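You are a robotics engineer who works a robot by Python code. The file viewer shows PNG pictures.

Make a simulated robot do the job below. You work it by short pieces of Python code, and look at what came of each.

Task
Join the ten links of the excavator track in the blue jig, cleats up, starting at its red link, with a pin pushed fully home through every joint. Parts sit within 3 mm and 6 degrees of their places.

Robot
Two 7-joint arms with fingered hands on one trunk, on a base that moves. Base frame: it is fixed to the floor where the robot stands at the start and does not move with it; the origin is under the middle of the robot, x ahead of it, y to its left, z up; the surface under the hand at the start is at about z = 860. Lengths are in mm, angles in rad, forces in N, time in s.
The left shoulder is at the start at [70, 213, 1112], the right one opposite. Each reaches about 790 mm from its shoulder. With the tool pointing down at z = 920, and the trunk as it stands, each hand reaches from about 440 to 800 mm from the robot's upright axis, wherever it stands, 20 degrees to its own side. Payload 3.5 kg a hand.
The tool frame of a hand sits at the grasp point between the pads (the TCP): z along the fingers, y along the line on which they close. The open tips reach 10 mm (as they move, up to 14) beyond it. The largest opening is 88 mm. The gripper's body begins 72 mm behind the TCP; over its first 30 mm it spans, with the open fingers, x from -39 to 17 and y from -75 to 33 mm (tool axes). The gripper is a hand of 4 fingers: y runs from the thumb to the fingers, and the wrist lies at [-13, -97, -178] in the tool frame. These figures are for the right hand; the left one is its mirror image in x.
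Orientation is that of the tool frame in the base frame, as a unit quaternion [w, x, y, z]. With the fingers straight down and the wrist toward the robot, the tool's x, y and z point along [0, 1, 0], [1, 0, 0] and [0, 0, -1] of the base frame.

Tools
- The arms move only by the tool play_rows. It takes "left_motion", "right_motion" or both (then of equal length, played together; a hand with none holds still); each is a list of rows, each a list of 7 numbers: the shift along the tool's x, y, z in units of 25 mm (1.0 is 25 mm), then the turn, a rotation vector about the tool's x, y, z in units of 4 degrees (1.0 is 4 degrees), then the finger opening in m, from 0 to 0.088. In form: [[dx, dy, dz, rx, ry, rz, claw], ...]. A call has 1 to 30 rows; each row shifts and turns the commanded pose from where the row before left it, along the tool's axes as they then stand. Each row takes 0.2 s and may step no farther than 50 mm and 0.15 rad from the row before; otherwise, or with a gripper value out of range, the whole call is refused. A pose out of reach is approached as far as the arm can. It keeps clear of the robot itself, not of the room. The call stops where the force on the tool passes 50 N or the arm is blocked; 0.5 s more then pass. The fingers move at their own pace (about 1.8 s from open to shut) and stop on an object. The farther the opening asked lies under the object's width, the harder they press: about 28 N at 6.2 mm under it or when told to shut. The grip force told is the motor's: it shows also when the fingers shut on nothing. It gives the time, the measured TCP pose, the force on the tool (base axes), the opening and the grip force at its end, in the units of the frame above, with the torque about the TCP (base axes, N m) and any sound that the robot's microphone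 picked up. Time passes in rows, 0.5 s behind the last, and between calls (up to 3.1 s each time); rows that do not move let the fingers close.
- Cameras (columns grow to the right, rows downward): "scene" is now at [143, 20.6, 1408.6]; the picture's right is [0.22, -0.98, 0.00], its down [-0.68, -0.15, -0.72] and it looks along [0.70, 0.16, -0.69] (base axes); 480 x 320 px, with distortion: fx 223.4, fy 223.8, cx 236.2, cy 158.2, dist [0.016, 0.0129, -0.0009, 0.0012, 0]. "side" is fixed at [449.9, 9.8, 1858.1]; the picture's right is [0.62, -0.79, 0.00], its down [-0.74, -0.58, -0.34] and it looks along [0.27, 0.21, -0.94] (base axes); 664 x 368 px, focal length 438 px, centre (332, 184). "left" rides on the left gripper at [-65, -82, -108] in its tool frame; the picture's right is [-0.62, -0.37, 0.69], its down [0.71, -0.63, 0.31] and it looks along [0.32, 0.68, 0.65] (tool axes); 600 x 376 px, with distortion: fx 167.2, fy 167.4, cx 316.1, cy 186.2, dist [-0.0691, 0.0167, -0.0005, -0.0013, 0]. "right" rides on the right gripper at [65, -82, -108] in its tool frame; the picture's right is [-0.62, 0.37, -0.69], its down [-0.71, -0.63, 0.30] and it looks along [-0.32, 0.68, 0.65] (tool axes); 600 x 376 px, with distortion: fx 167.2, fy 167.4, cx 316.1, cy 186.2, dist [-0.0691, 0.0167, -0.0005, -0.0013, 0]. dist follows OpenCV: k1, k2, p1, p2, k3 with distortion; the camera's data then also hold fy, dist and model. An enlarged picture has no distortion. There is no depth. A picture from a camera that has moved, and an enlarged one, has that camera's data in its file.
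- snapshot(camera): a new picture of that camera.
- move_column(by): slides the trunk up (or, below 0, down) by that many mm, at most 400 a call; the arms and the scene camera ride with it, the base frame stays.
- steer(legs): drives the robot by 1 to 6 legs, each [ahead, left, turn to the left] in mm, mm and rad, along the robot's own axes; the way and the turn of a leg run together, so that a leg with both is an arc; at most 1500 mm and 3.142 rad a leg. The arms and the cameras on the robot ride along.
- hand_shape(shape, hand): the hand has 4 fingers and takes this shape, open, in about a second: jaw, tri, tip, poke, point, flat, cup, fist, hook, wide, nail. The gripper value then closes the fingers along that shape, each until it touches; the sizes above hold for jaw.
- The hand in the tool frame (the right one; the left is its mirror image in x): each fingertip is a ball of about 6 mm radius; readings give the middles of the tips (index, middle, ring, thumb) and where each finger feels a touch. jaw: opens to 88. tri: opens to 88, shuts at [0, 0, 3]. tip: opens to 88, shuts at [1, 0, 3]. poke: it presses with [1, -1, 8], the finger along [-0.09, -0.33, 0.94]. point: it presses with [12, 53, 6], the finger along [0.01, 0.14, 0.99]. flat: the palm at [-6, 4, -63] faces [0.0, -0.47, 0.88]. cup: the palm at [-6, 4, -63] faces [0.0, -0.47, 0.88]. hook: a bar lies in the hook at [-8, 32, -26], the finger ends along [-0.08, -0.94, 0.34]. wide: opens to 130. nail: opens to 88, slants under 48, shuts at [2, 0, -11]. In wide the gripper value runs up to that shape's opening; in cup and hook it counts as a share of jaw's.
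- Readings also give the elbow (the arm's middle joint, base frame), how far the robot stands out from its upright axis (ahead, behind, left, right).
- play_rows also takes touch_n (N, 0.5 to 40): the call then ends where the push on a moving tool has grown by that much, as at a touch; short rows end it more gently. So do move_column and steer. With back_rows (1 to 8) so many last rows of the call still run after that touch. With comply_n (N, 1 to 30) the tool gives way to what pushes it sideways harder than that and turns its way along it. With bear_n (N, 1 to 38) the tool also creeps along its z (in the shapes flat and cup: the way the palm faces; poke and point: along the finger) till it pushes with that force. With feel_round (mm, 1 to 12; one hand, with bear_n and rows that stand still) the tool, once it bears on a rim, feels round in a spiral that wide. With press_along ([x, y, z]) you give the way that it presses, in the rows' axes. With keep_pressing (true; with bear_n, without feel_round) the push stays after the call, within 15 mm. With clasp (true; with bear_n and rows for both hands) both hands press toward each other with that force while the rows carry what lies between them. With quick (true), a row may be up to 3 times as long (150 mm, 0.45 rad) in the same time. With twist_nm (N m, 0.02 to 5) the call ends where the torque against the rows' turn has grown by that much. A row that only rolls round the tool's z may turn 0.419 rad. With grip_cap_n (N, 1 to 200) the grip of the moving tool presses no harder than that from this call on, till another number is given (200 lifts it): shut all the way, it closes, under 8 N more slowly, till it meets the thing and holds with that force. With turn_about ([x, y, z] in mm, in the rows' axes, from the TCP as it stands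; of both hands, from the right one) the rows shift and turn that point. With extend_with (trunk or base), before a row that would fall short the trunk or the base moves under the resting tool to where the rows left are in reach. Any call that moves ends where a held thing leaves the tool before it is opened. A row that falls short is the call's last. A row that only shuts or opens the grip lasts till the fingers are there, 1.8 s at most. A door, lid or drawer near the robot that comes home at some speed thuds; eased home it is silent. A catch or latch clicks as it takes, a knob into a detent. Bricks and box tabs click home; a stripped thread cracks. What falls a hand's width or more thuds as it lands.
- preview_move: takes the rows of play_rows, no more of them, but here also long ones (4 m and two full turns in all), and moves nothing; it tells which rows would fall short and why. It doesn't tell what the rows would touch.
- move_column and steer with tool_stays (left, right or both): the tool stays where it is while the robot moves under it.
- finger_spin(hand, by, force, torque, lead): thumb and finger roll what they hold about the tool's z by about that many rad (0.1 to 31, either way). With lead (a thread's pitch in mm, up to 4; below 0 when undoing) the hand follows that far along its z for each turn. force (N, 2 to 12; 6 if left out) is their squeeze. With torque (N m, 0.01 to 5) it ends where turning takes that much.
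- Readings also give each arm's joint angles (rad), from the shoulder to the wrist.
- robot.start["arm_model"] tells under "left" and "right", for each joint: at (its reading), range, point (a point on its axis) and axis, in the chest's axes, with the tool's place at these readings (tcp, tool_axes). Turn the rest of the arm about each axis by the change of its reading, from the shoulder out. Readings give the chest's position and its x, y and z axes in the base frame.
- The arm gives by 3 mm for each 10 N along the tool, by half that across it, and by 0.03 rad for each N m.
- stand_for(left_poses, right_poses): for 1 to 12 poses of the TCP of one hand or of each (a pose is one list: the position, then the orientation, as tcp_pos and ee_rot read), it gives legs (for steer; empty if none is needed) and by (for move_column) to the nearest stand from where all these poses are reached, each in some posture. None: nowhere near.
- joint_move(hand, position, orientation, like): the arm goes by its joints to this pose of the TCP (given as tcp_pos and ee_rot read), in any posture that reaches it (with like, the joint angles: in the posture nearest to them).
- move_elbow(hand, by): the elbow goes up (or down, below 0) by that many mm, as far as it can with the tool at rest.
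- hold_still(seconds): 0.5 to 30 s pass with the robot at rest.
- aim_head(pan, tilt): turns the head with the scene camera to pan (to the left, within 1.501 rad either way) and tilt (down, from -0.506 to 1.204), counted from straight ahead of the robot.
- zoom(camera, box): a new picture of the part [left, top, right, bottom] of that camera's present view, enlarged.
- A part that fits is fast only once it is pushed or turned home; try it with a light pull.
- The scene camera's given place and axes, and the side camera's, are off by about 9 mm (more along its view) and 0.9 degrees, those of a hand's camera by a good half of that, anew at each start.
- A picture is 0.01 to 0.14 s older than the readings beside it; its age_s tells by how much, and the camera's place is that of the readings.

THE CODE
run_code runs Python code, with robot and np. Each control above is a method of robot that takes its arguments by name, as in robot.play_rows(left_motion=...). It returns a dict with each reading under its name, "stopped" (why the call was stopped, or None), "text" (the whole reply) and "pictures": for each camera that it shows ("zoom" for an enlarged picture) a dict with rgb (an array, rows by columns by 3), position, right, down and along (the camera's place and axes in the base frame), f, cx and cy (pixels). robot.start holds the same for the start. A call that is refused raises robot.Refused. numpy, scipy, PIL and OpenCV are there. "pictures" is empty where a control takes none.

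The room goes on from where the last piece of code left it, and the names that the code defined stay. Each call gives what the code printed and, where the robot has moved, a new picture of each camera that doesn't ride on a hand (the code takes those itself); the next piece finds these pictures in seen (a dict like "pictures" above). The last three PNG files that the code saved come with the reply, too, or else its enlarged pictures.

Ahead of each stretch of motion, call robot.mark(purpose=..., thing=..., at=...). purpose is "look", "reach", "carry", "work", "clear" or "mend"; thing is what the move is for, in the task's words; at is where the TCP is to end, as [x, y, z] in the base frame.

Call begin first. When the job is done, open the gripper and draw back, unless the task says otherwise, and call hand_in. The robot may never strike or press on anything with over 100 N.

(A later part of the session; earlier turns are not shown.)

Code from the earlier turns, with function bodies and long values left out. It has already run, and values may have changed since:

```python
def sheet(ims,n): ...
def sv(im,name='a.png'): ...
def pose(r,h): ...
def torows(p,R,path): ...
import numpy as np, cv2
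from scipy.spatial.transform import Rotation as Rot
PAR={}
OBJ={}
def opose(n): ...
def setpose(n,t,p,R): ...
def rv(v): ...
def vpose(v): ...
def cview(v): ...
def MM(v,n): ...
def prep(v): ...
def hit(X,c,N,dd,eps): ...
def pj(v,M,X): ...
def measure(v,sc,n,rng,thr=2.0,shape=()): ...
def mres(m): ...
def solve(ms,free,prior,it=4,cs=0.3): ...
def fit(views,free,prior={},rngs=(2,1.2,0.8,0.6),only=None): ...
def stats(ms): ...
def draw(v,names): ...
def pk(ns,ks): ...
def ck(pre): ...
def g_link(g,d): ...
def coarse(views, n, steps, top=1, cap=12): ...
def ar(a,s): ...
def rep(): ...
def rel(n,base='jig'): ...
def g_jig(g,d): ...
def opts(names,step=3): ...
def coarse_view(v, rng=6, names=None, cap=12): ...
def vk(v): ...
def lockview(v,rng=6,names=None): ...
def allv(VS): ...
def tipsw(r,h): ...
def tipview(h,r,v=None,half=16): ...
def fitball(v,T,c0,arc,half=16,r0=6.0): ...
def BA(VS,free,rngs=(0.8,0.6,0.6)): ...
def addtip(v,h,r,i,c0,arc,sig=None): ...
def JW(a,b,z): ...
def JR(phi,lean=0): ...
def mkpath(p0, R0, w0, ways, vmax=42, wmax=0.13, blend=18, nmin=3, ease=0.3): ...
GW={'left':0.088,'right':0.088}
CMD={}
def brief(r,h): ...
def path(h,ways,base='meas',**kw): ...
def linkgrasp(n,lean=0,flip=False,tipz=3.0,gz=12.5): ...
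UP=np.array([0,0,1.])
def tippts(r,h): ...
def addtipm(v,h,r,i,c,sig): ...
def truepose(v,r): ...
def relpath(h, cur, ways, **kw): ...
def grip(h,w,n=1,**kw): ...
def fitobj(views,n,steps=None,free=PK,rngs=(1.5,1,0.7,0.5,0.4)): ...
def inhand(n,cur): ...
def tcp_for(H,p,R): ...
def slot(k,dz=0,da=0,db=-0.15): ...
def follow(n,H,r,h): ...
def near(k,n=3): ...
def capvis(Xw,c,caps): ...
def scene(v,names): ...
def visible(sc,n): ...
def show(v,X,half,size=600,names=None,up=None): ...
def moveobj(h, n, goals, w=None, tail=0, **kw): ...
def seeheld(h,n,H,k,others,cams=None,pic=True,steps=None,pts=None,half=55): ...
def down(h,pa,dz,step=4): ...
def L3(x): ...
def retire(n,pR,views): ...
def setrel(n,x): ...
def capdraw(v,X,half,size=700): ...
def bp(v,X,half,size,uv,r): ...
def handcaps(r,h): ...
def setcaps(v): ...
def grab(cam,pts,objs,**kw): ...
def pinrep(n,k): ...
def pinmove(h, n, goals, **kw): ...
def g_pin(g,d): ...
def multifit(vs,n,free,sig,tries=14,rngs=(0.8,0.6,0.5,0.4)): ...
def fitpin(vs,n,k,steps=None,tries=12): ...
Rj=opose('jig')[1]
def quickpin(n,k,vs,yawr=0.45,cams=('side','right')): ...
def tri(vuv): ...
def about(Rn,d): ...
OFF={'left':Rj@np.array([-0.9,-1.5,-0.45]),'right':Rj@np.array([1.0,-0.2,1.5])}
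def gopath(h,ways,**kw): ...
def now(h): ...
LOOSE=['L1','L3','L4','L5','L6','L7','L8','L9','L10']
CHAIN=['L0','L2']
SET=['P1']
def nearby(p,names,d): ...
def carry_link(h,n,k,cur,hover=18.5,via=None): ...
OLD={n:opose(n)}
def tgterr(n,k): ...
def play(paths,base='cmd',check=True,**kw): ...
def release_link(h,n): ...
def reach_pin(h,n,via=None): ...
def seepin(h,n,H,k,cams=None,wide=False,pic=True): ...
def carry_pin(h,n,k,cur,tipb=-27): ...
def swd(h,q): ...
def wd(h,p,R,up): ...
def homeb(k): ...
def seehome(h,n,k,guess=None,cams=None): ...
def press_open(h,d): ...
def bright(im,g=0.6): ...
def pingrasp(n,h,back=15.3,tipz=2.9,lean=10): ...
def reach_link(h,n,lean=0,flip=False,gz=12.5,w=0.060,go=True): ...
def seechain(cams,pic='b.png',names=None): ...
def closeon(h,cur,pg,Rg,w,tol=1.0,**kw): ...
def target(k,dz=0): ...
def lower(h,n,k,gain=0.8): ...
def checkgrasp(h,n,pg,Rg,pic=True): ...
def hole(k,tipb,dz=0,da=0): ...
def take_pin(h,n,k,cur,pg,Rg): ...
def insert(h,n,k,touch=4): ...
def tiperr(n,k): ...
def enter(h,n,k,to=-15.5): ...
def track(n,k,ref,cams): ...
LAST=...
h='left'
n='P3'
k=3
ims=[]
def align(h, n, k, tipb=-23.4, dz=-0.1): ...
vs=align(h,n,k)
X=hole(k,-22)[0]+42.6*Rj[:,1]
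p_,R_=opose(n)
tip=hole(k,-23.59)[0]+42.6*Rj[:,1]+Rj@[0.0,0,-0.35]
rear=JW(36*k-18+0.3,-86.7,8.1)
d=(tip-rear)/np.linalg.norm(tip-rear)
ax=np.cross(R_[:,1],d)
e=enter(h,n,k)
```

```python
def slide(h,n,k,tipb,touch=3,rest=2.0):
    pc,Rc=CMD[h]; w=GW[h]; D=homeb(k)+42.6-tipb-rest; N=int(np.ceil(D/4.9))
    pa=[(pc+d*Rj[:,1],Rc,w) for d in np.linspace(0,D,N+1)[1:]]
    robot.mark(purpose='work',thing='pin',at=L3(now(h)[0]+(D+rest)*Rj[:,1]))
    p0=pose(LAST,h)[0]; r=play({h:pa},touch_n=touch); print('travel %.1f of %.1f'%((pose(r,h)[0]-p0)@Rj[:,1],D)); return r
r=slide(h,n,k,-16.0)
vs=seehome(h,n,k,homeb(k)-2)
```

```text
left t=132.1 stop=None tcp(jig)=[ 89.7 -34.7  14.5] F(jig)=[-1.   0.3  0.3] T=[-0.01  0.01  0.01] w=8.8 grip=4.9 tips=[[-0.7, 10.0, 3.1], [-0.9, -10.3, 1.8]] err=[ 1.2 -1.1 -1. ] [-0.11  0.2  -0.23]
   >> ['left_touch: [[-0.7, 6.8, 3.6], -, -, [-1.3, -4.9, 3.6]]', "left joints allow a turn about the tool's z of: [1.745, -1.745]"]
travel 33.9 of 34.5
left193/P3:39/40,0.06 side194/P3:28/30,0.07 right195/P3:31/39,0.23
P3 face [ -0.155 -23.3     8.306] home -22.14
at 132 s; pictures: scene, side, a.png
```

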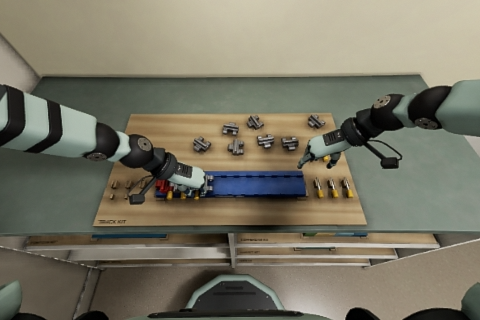

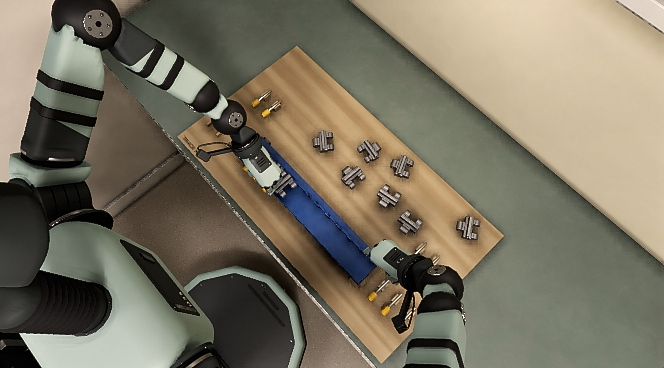

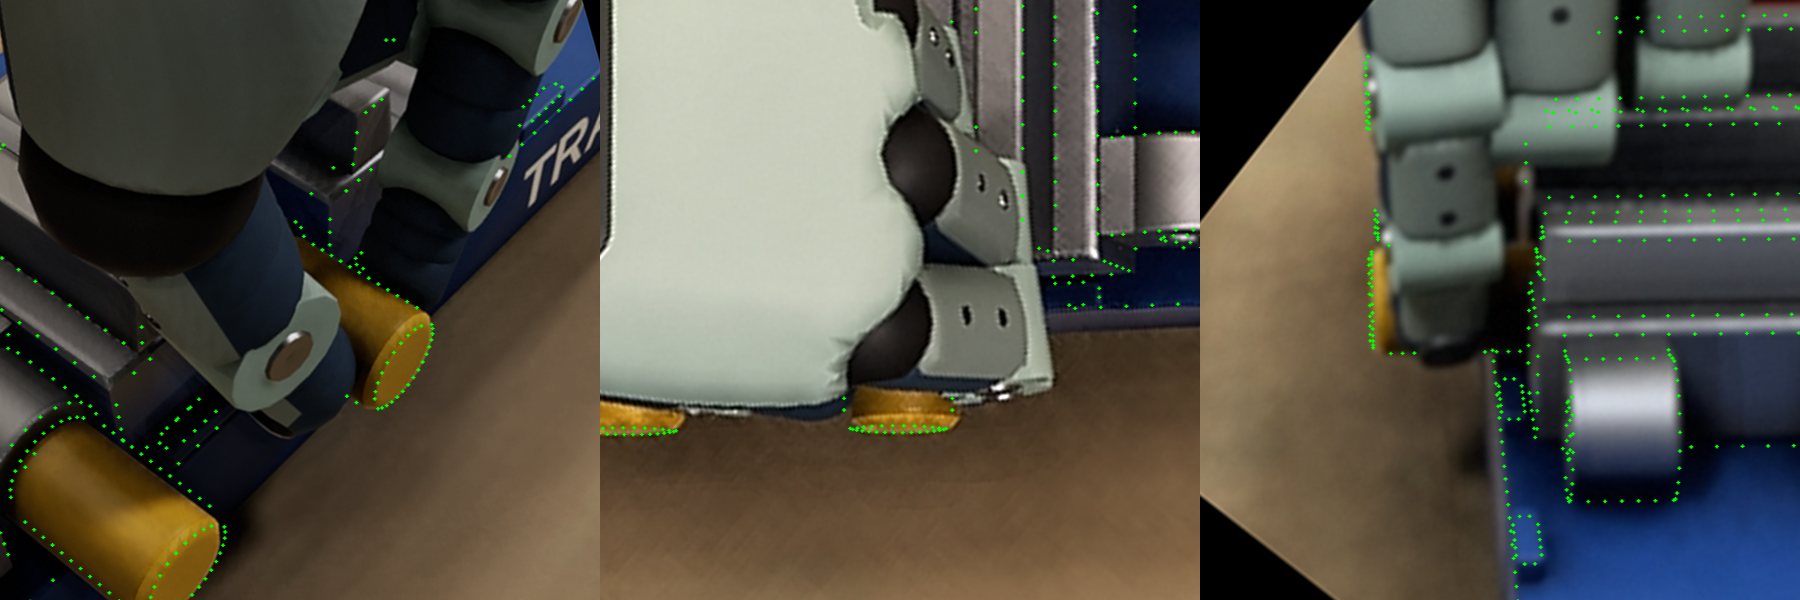

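```python
robot.mark(purpose='work',thing='pin',at=L3(now(h)[0]+1.2*Rj[:,1]))
r=press_open(h,2.8)
vs=seehome(h,n,k)
SET.append(n)
```

```text
left t=132.9 stop=None tcp(jig)=[ 88.5 -32.7  15.3] F(jig)=[ 0.3 -1.4 -0.5] T=[ 0.01 -0.01 -0.03] w=8.8 grip=5.0 tips=[[-0.7, 10.0, 3.1], [-0.9, -10.3, 1.8]] err=[-0.  -1.8 -0.2] [-0.11  0.2  -0.23]
   >> ['left_touch: [[-1.0, 7.1, 4.1], -, -, [-1.3, -5.2, 4.1]]', "left joints allow a turn about the tool's z of: [1.745, -1.745]"]
left t=134.8 stop=None tcp(jig)=[ 89.  -34.8  16.1] F(jig)=[-0.1 -0.3 -1.1] T=[ 0.01 -0.03 -0.02] w=19.9 grip=0.0 tips=[[-0.4, 15.7, 2.5], [-0.1, -16.6, 2.3]] err=[ 0.5 -1.  -0.4] [ 0.02  0.1  -0.11]
   >> ["left joints allow a turn about the tool's z of: [1.745, -1.745]"]
left196/P3:41/41,0.09 side197/P3:27/29,0.10 right198/P3:29/39,0.23
P3 face [ -0.482 -21.345   7.261] home -22.14
at 135 s; pictures: scene, side, a.png
```

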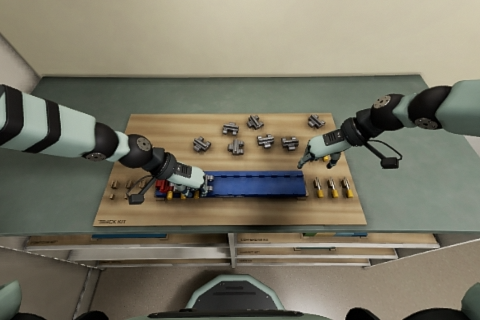

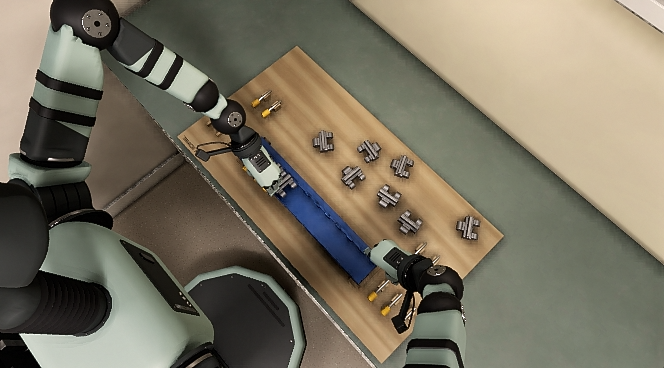

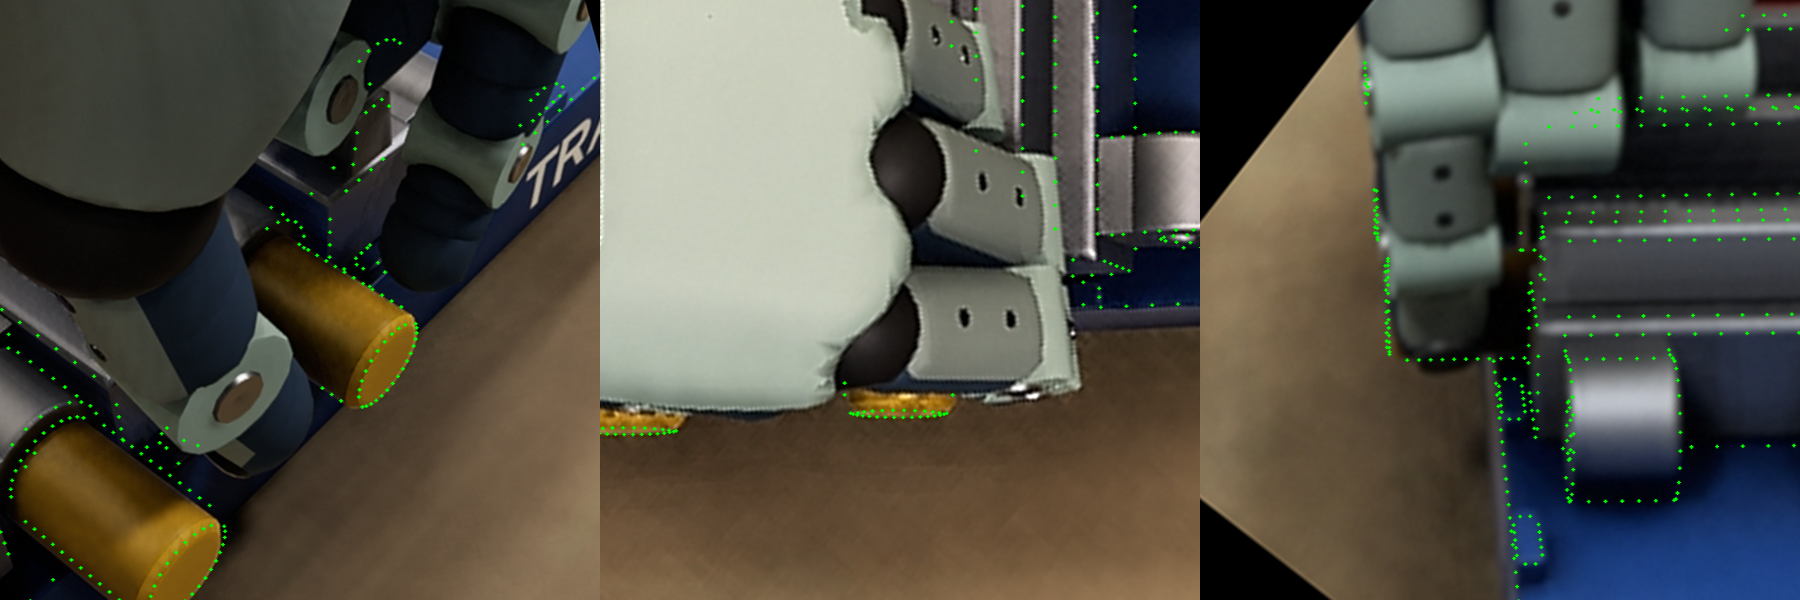

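```python
n='L5'
def pvw(h,poses):
    rows=torows(*CMD[h],[(p-OFF[h],R,0.05) for p,R in poses]); return robot.preview_move(**{h+'_motion':rows})['text']
for lean in (0,10,15,20,25,30):
    pg,Rg=linkgrasp(n,lean=lean,tipz=3.2); H=inhand(n,(pg,Rg)); ps,Rs=tcp_for(H,*slot(4))
    p,R=now(h)
    print(lean, pvw(h,[(p+45*UP,R),(pg+45*UP,Rg),(pg,Rg),(pg+55*UP,Rg),(ps+40*UP,Rs),(ps,Rs)])[:400])
```

```text
0 left hand would fall short: row 2, 3, 4 (row 2: the arm is stretched; short by 16.0 mm and 0.017 rad; another posture of the arm reaches the last pose; with extend_with the robot looks for a place from which the rows are in reach)
left fingertips at the last pose, as now bent (base frame): [[662.0, 284.0, 904.0], [646.0, 294.0, 947.0], [645.0, 308.0, 954.0], [632.0, 289.0, 905.0]]
10 every row is in reach
left fingertips at the last pose, as now bent (base frame): [[662.0, 284.0, 904.0], [644.0, 287.0, 947.0], [643.0, 299.0, 957.0], [632.0, 289.0, 905.0]]
15 every row is in reach
left fingertips at the last pose, as now bent (base frame): [[662.0, 284.0, 904.0], [644.0, 283.0, 947.0], [643.0, 295.0, 957.0], [632.0, 289.0, 904.0]]
20 every row is in reach
left fingertips at the last pose, as now bent (base frame): [[662.0, 284.0, 903.0], [643.0, 279.0, 946.0], [642.0, 290.0, 958.0], [632.0, 289.0, 904.0]]
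25 every row is in reach
left fingertips at the last pose, as now bent (base frame): [[662.0, 284.0, 903.0], [643.0, 275.0, 945.0], [641.0, 285.0, 958.0], [632.0, 289.0, 904.0]]
30 left hand would fall short: row 6 (row 6: the arm would meet the robot's body; short by 40.0 mm and 0.017 rad; the last pose is in reach with the trunk moved by -200.0 mm; with extend_with the robot looks for a place from which the rows are in reach)
left fingertips at the last pose, as now bent (base frame): [[662.0, 284.0, 904.0], [642.0, 272.0, 944.0], [640.0, 281.0, 957.0], [632.0, 289.0, 904.
at 135 s; pictures: scene, side
```

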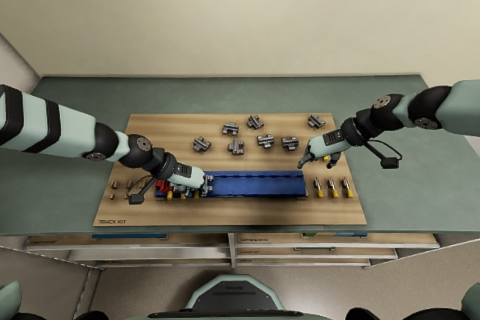

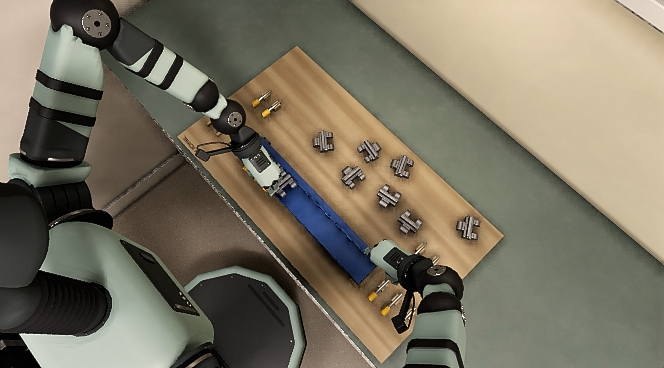

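```python
n='L5'; k=4
pg,Rg,pa=reach_link(h,n,lean=15)
v,cur,d=checkgrasp(h,n,pg,Rg)
vs=seechain(['side','scene','right'])
```

```text
13
left t=138.4 stop=None tcp(jig)=[182.2 214.6  -5.5] F(jig)=[0.8 0.7 0.4] T=[ 0.02  0.01 -0.02] w=60.4 grip=0.0 tips=[[0.2, 36.8, 3.0], [-0.4, -37.3, 3.4]] err=[ 1.  -1.6  0.4] [ 0.18 -0.14 -0.16]
   >> ["left joints allow a turn about the tool's z of: [0.175, -2.793]"]
left199/L5:178/191,0.11 left199/L6:152/168,0.07 left199/L7:17/21,0.16 left199/L4:132/150,0.09 left199/L8:249/251,0.11
tcp-goal (part axes) [1.043 0.694 1.091] by reading [1.672 2.105 0.488] turn [-0.015  0.393 -0.124] view [-0.091  0.935 -0.922 -2.518 -0.646  2.828]
L1 [-0.451  0.716 -0.164  0.288 -0.213  0.005] side200/L1:210/217,0.18 scene201/L1:208/215,0.16 right202/L1:93/97,0.30
L3 [ 0.031  0.196 -0.463 -0.451 -0.069 -0.338] side200/L3:231/248,0.13 scene201/L3:236/245,0.14 right202/L3:196/222,0.34
P2 [  0.655 -22.156   7.887] gap 0.18 side200/P2:60/63,0.18 scene201/P2:64/64,0.07 right202/P2:42/53,0.14
P3 [ -0.203 -21.306   7.983] gap 0.11 side200/P3:60/64,0.10 scene201/P3:64/64,0.09 right202/P3:46/49,0.10
at 138 s; pictures: scene, side, a.png, b.png
```

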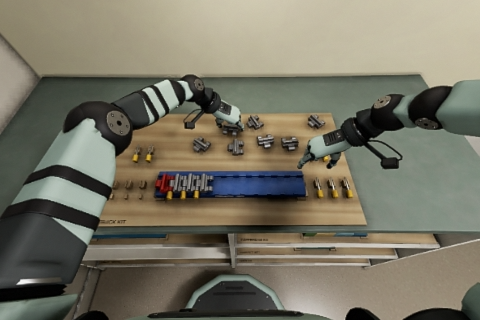

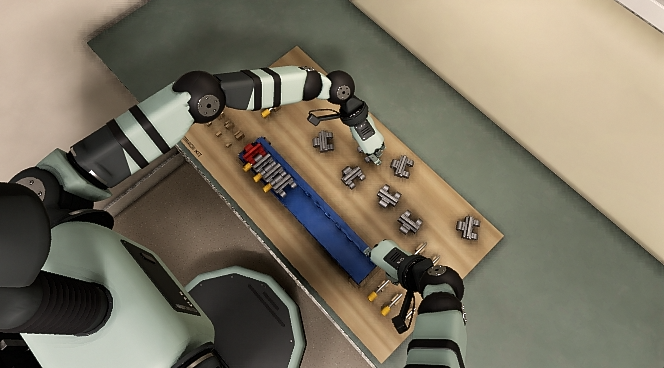

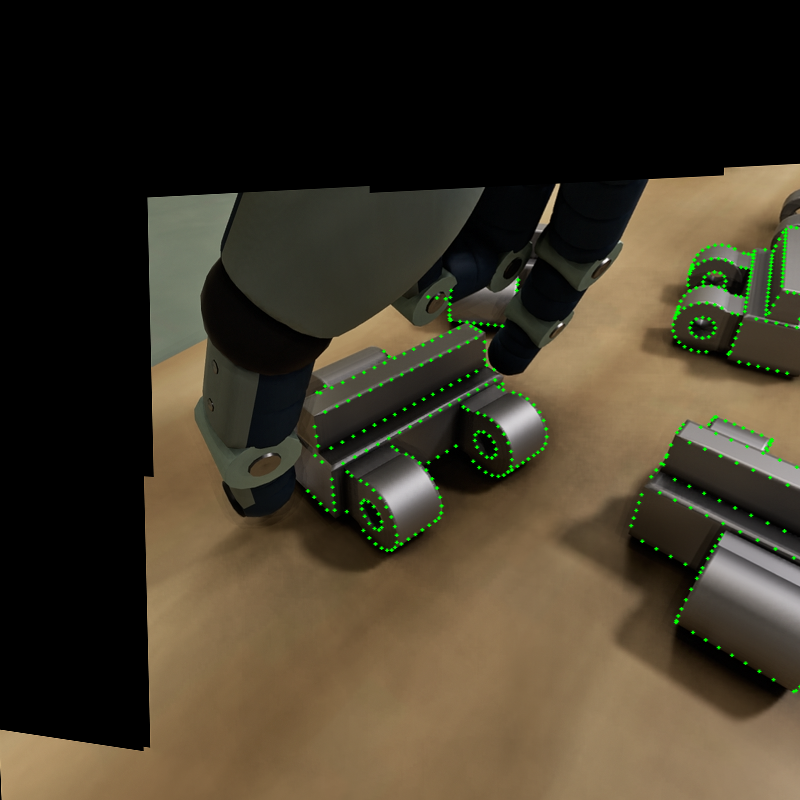

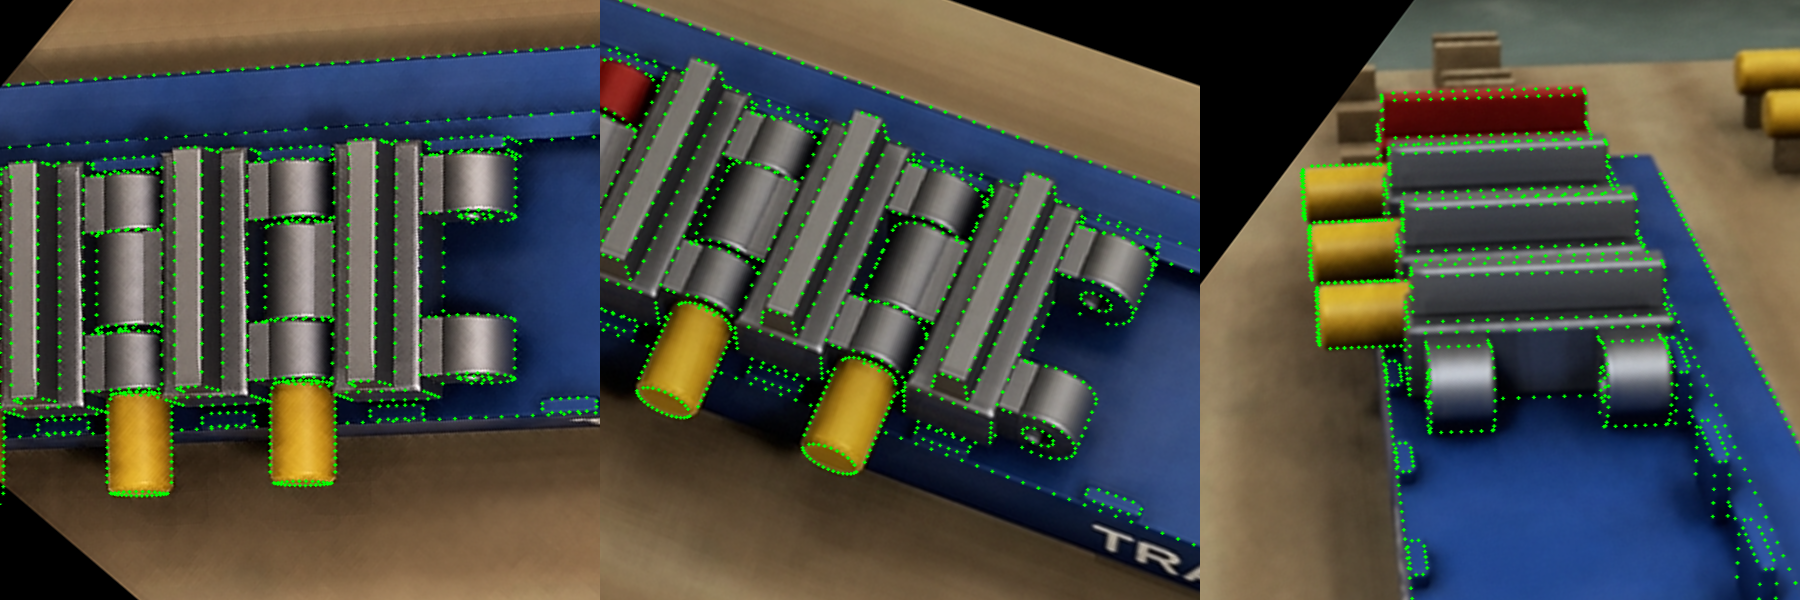

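```python
r,cur=closeon(h,cur,pg,Rg,0.042,tol=1.0)
assert r[h+'_finger_force']>4
OLD[n]=opose(n); LOOSE.remove(n)
pa,H=carry_link(h,n,k,cur)
r=play({h:pa})
vs=seeheld(h,n,H,k,CHAIN[-3:]+SET[-2:],cams=[h,'side','scene','right']); tgterr(n,k)
```

```text
left t=140.2 stop=None tcp(jig)=[182.2 216.4  -6.1] F(jig)=[0.7 0.3 0.6] T=[-0.02  0.01  0.01] w=41.0 grip=5.0 tips=[[-0.3, 25.8, 2.5], [-0.2, -31.1, 3.4]] err=[ 1.5 -0.9  0.8] [ 0.18 -0.27 -0.06]
   >> ['left_touch: [[0.3, 23.1, 3.1], -, -, [0.3, -27.7, 3.5]]', "left joints allow a turn about the tool's z of: [0.175, -2.793]"]
20
left t=145.2 stop=None tcp(jig)=[146.5  -0.9  35.4] F(jig)=[ 0.5  1.1 -0.5] T=[ 0.    0.   -0.02] w=43.2 grip=6.5 tips=[[0.3, 26.7, 4.3], [1.4, -30.8, 1.2]] err=[ 1.2 -0.9  1. ] [ 0.26  0.05 -0.22]
   >> ['left_touch: [[-0.2, 23.9, 4.3], -, -, [0.8, -25.3, 1.7]]', "left joints allow a turn about the tool's z of: [3.142, -0.175]"]
left203/L5:161/179,0.11 side204/L5:48/59,0.11 right206/L5:165/207,0.30
L5 in jig [144.609  -3.17   18.232   0.135  -1.516  -0.506]
off target [ 0.578 -3.063 17.932] turn (a,b,z) [-0.504 -1.517  0.128]
at 145 s; pictures: scene, side, a.png
```

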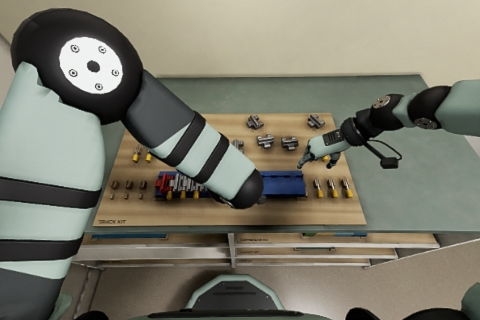

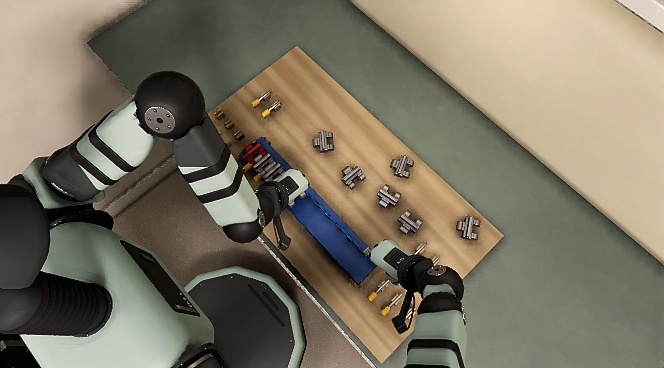

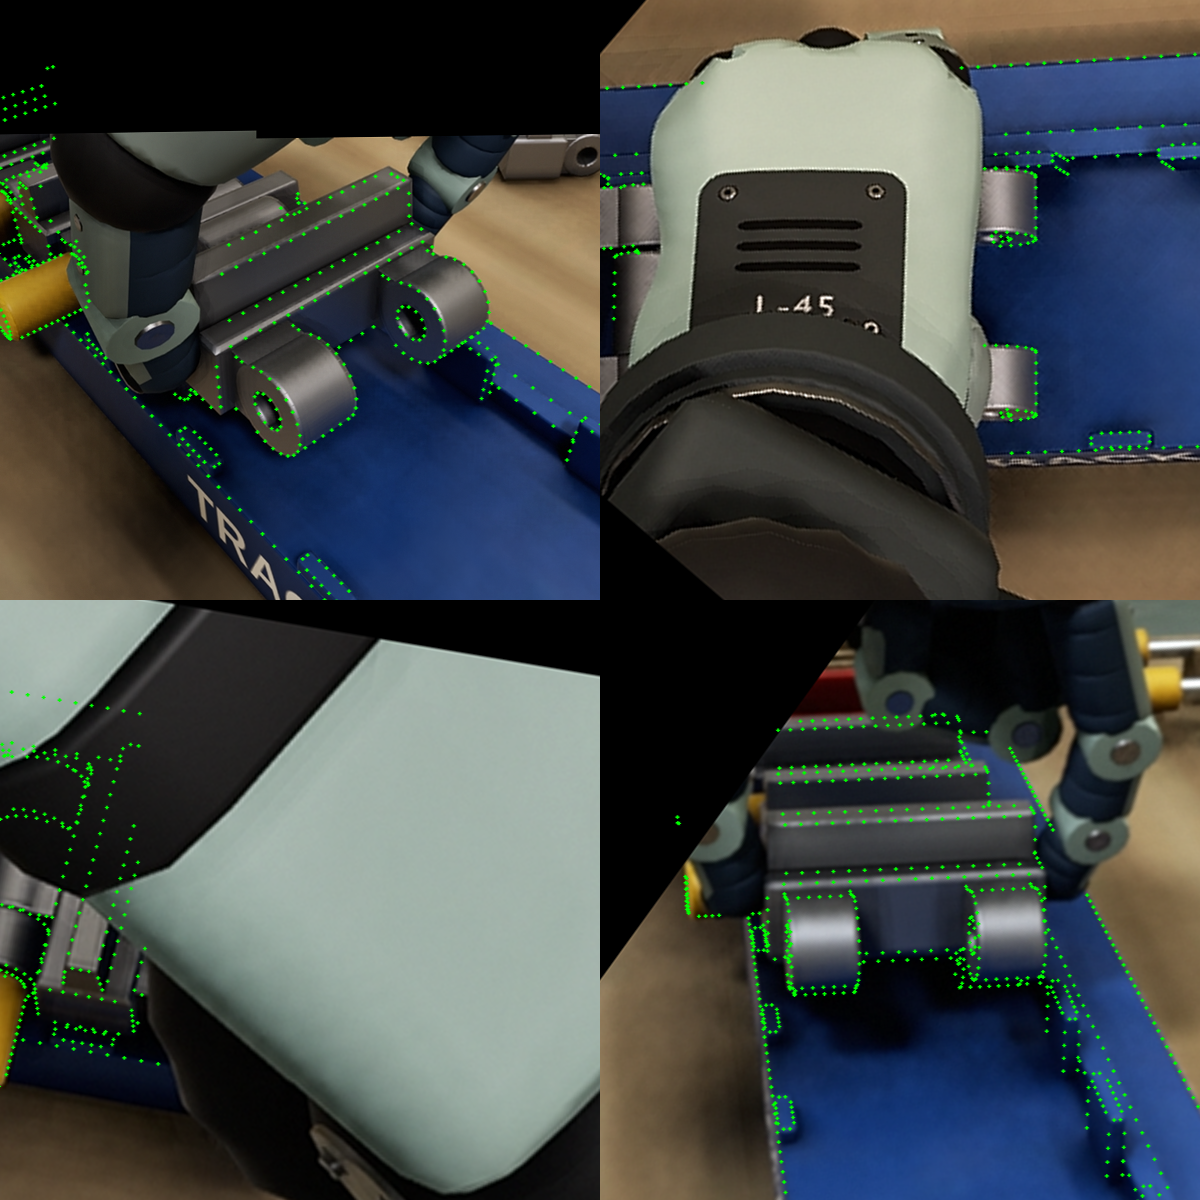

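```python
def centre(h,n,k,dz=17.0,gain=1.0):
    p,R=opose(n); g=target(k); e=Rj.T@(p-g[0]); rvv=Rot.from_matrix(g[1]@R.T).as_rotvec()
    pa,H=moveobj(h,n,[(p+Rj@(-e*[gain,gain,0])-(e[2]-dz)*UP,rv(rvv*0.8)@R)],vmax=50,wmax=1,nmin=2,ease=0)
    r=play({h:pa},check=False); return r,H
r,H=centre(h,n,k)
vs=seeheld(h,n,H,k,CHAIN[-3:]+SET[-2:],cams=[h,'side','right']); tgterr(n,k)
```

```text
left t=146.0 stop=None tcp(jig)=[145.3   2.9  33.2] F(jig)=[ 0.1 -1.4 -1.4] T=[ 0.01 -0.01  0.  ] w=43.2 grip=6.2 tips=[[0.3, 26.7, 4.3], [1.4, -30.8, 1.2]] err=[ 0.1  0.  -0.2] [ 0.23  0.17 -0.18]
   >> ['left_touch: [[0.2, 24.4, 4.0], -, -, [2.0, -26.7, 1.6]]', "left joints allow a turn about the tool's z of: [2.967, -0.175]"]
left207/L5:174/180,0.08 side208/L5:37/48,0.08 right209/L5:178/206,0.32
L5 in jig [143.624   0.762  18.166   0.163   2.538  -0.276]
off target [-0.407  0.869 17.866] turn (a,b,z) [-0.279  2.538  0.169]
at 146 s; pictures: scene, side, a.png
```

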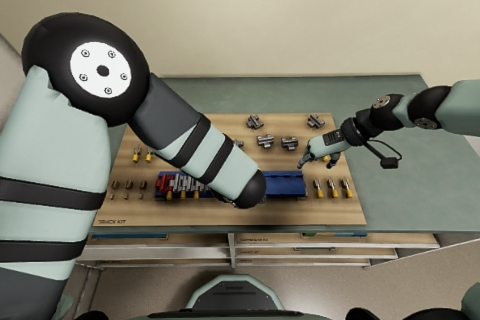

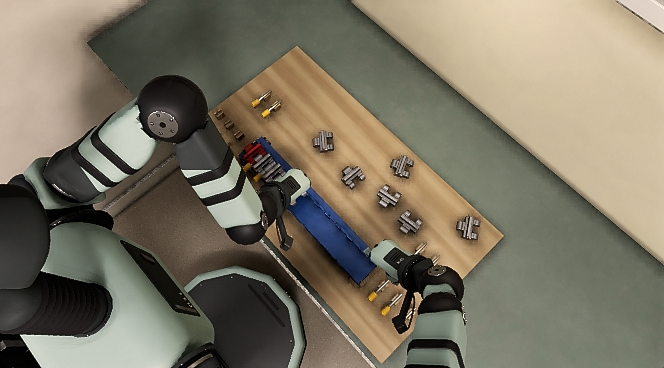

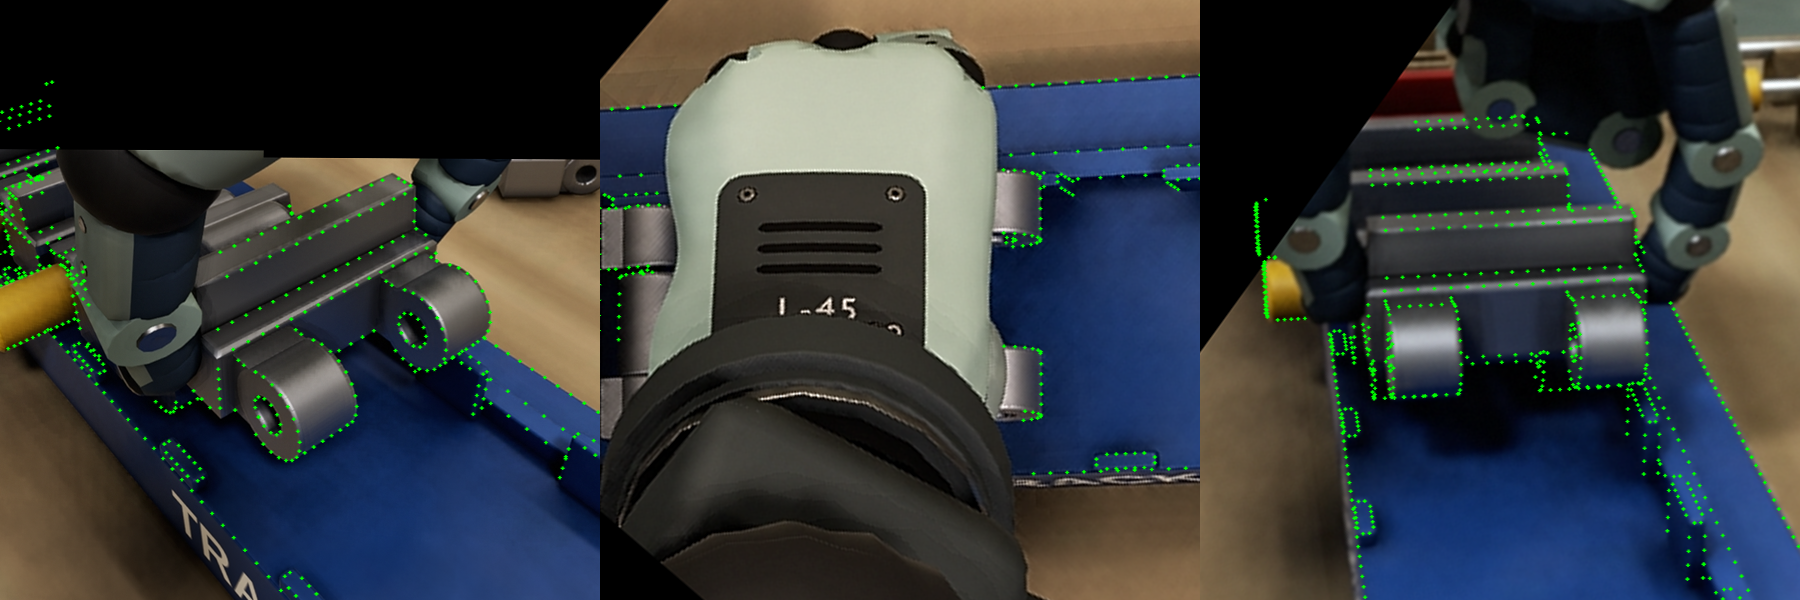

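```python
r,H=lower(h,n,k)
vs=seeheld(h,n,H,k,CHAIN[-3:]+SET[-2:],cams=[h,'side','right']); tgterr(n,k)
```

```text
left t=147.7 stop=None tcp(jig)=[146.    2.8  15.8] F(jig)=[-0.   0.3  1.3] T=[ 0.07 -0.03  0.03] w=43.2 grip=5.7 tips=[[1.1, 26.2, 4.2], [1.4, -30.8, 1.2]] err=[1.1 0.7 1.2] [ 0.07  0.31 -0.05]
   >> ['left_touch: [[0.9, 25.8, 5.0], -, -, [1.0, -25.8, 2.1]]', "left joints allow a turn about the tool's z of: [3.142, -0.175]"]
left210/L5:170/176,0.09 side211/L5:51/61,0.07 right212/L5:175/203,0.22
L5 in jig [143.837  -0.353   0.856   0.091   1.383   0.1  ]
off target [-0.194 -0.246  0.556] turn (a,b,z) [0.098 1.383 0.09 ]
at 148 s; pictures: scene, side, a.png
```

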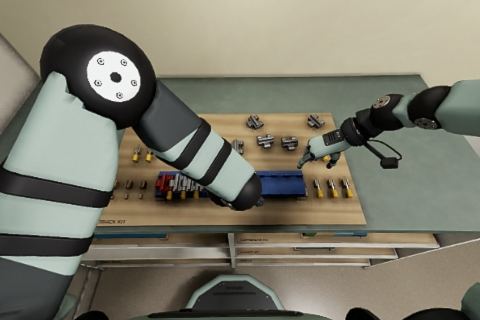

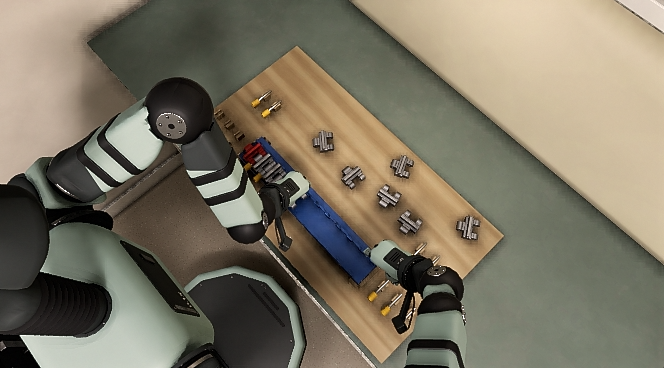

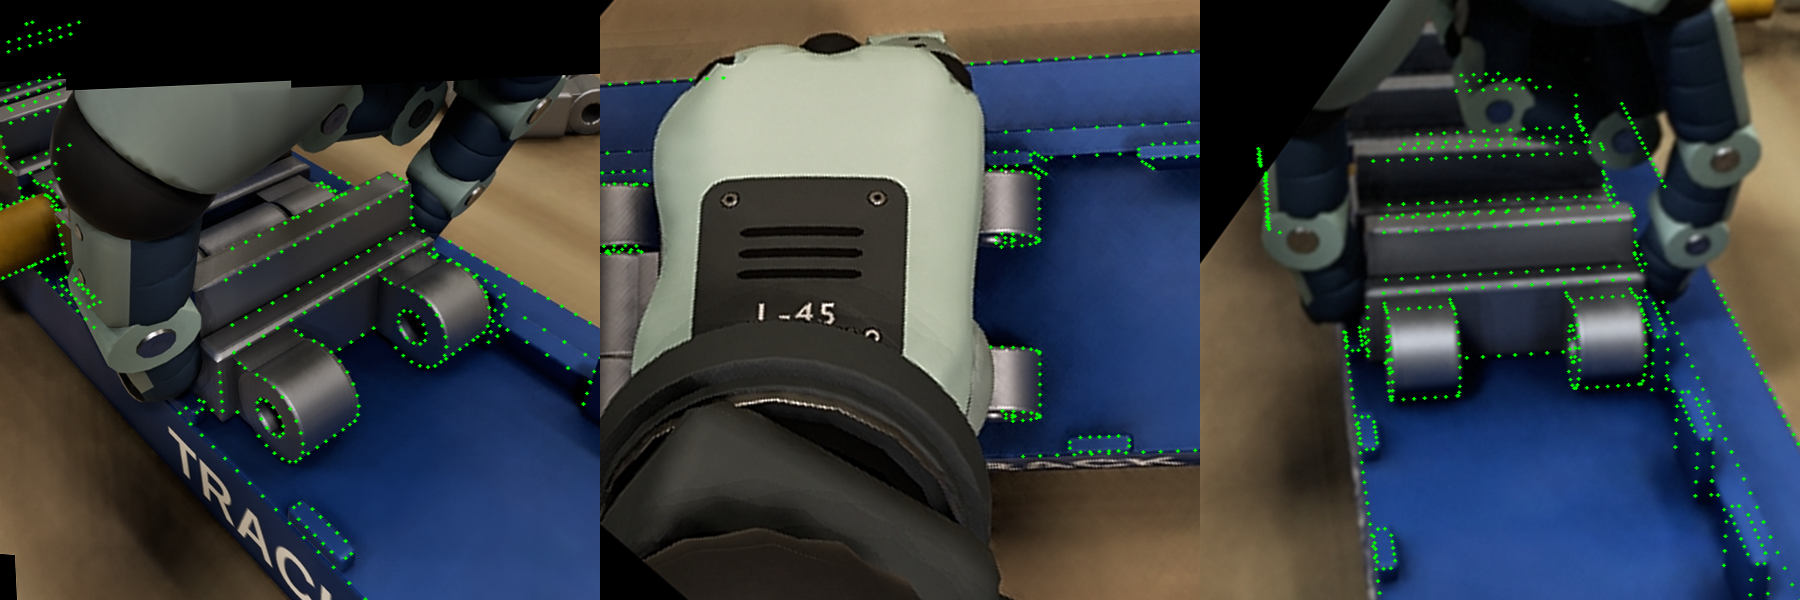

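```python
r=release_link(h,n)
n='P4'
pg,Rg=reach_pin(h,n)
v,cur,d=checkgrasp(h,n,pg,Rg)
vs=seechain(['side','scene','right'])
```

```text
left t=149.2 stop=None tcp(jig)=[146.1   2.6  14.9] F(jig)=[0.1 0.3 0. ] T=[ 0.   -0.01 -0.01] w=55.9 grip=0.0 tips=[[-0.1, 34.6, 3.2], [-0.2, -34.9, 2.3]] err=[1.2 0.5 0.3] [-0.    0.23 -0.04]
   >> ["left joints allow a turn about the tool's z of: [3.142, -0.175]"]
17
left t=153.5 stop=None tcp(jig)=[-69.1  90.5  -1.2] F(jig)=[-0.4 -0.3 -0.4] T=[0.   0.03 0.  ] w=23.4 grip=0.1 tips=[[0.0, 17.0, 3.1], [-0.5, -19.0, 2.7]] err=[-0.2  0.9  1.4] [ 0.25 -0.08  0.01]
   >> ["left joints allow a turn about the tool's z of: [2.094, -1.745]"]
left213/P4:44/44,0.19 left213/P5:103/107,0.19 left213/jig:205/299,0.11 left213/L0:155/162,0.19 left213/L2:46/86,0.18 left213/L1:55/77,0.06 left213/L3:41/66,0.09 left213/L5:59/67,0.37 left213/P1:8/9,0.39
tcp-goal (part axes) [-1.554  0.996  1.606] by reading [0.354 0.986 0.943] turn [ 0.578 -0.079  0.097] view [ 0.772  0.617 -1.624 -3.287 -3.797  3.114]
L3 [ 0.182 -0.029  0.254 -0.577  0.256 -0.213] side214/L3:200/204,0.15 scene215/L3:212/214,0.17 right216/L3:96/105,0.20
L5 [-0.195 -0.807  1.672  0.012  0.912  0.056] side214/L5:230/252,0.13 scene215/L5:258/266,0.26 right216/L5:197/225,0.16
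P2 [  0.722 -22.141   7.968] gap 0.17 side214/P2:60/63,0.14 scene215/P2:64/64,0.07 right216/P2:45/53,0.18
P3 [ -0.131 -21.367   8.086] gap 0.17 side214/P3:59/64,0.13 scene215/P3:64/64,0.08 right216/P3:44/49,0.12
at 154 s; pictures: scene, side, a.png, b.png
```

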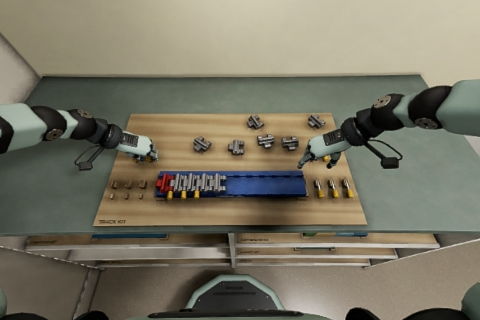

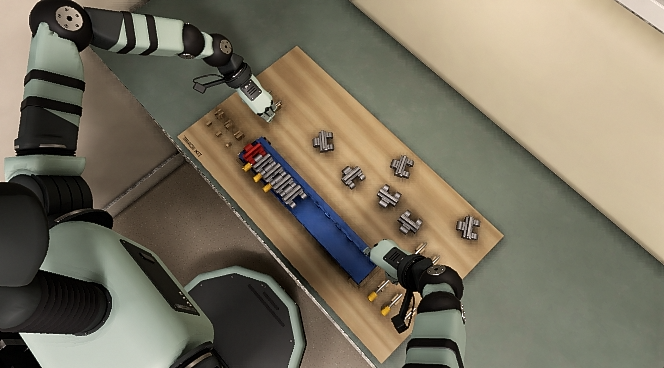

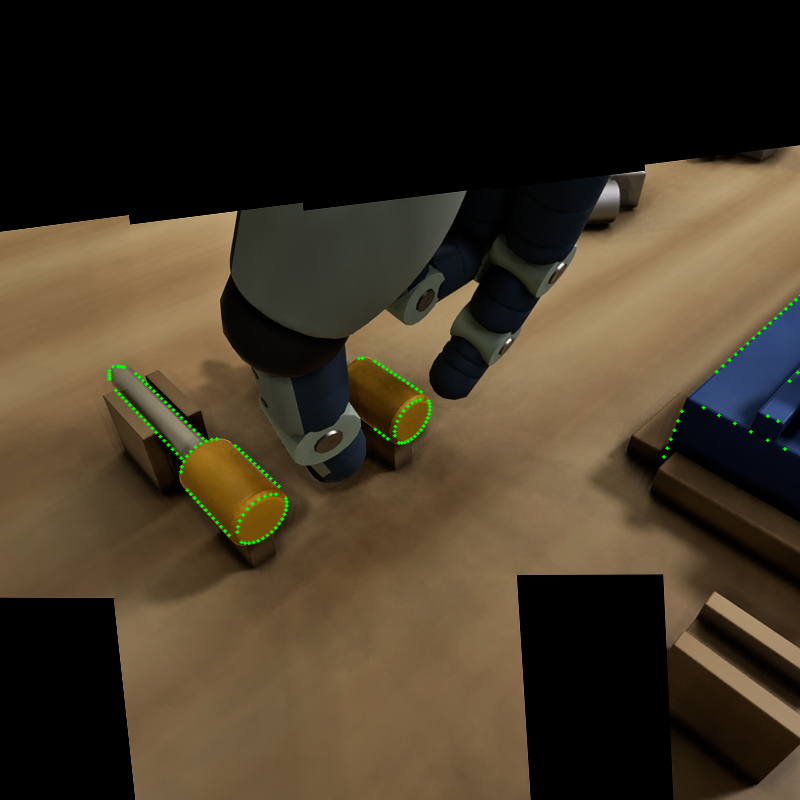

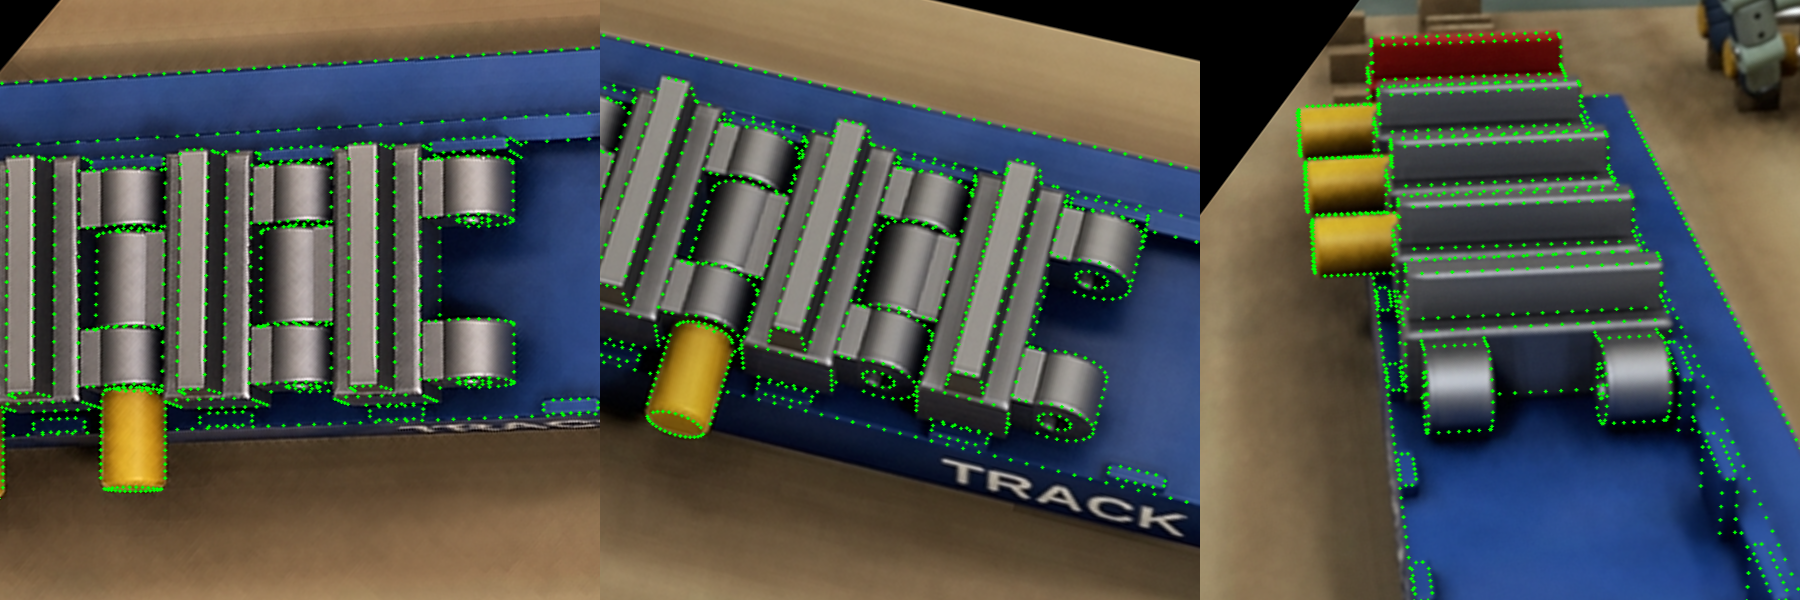

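```python
def score(ms): return round(sum((m['w']*np.exp(-0.5*(mres(m)[0]/m['sc']/0.22)**2)).sum() for m in ms),1)
def seatfit(vs,n,verbose=True):
    j=CHAIN.index(n); x=rel(n); out=[]
    for z,da in ((0,0),(0,-0.6),(0,0.6),(0.8,0),(1.6,0)):
        setpose(n,'link',JW(36*j+da,x[1],z),rv([0,0,np.radians(x[3])])@Rj)
        fitobj(vs,n,free=['x','y','yaw'],rngs=(1,0.7,0.5)); ms=fitobj(vs,n,rngs=(0.5,0.4,0.4)); out.append((score(ms),opose(n),rel(n)-[36*j,0,0,0,0,0],stats(ms)))
        if verbose: print(out[-1][0],out[-1][2],out[-1][3])
    b=max(out,key=lambda x:x[0]); setpose(n,'link',*b[1]); print(n,'best',b[0],b[2]); return b
print(OBJ['L5']['type'])
seatfit(vs,'L3'); seatfit(vs,'L5')
sv(sheet([show(v,JW(36*4-9,-5,10),40,600) for v in vs]+[show(v,JW(36*4-9,-5,10),40,600,names=[]) for v in vs],3),'b.png')
```

```text
link
319.5 [ 0.18  -0.032  0.269 -0.619  0.272 -0.191] side214/L3:197/204,0.15 scene215/L3:211/213,0.17 right216/L3:93/105,0.19
320.2 [ 0.171 -0.027  0.28  -0.61   0.303 -0.17 ] side214/L3:197/204,0.15 scene215/L3:210/213,0.17 right216/L3:95/105,0.19
319.7 [ 0.182 -0.028  0.268 -0.615  0.264 -0.18 ] side214/L3:197/204,0.15 scene215/L3:211/213,0.17 right216/L3:93/105,0.19
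319.6 [ 0.177 -0.032  0.286 -0.595  0.297 -0.188] side214/L3:198/204,0.15 scene215/L3:211/213,0.16 right216/L3:95/105,0.18
287.2 [ 0.492 -0.254  1.64  -0.815  0.319  0.201] side214/L3:195/205,0.18 scene215/L3:204/209,0.25 right216/L3:104/105,0.17
L3 best 320.2 [ 0.171 -0.027  0.28  -0.61   0.303 -0.17 ]
431.2 [-0.34  -0.617  0.379  0.045  0.63  -0.159] side214/L5:234/253,0.14 scene215/L5:259/266,0.16 right216/L5:178/224,0.23
431.3 [-0.34  -0.617  0.379  0.045  0.63  -0.159] side214/L5:234/253,0.14 scene215/L5:259/266,0.16 right216/L5:178/224,0.23
431.3 [-0.34  -0.618  0.379  0.046  0.63  -0.16 ] side214/L5:234/253,0.14 scene215/L5:259/266,0.16 right216/L5:178/224,0.23
432.1 [-0.343 -0.622  0.423  0.045  0.666 -0.14 ] side214/L5:234/253,0.13 scene215/L5:259/266,0.16 right216/L5:176/224,0.21
409.5 [-0.191 -0.81   1.672  0.007  0.899  0.053] side214/L5:230/252,0.13 scene215/L5:258/266,0.26 right216/L5:196/225,0.16
L5 best 432.1 [-0.343 -0.622  0.423  0.045  0.666 -0.14 ]
at 154 s; pictures: b.png
```

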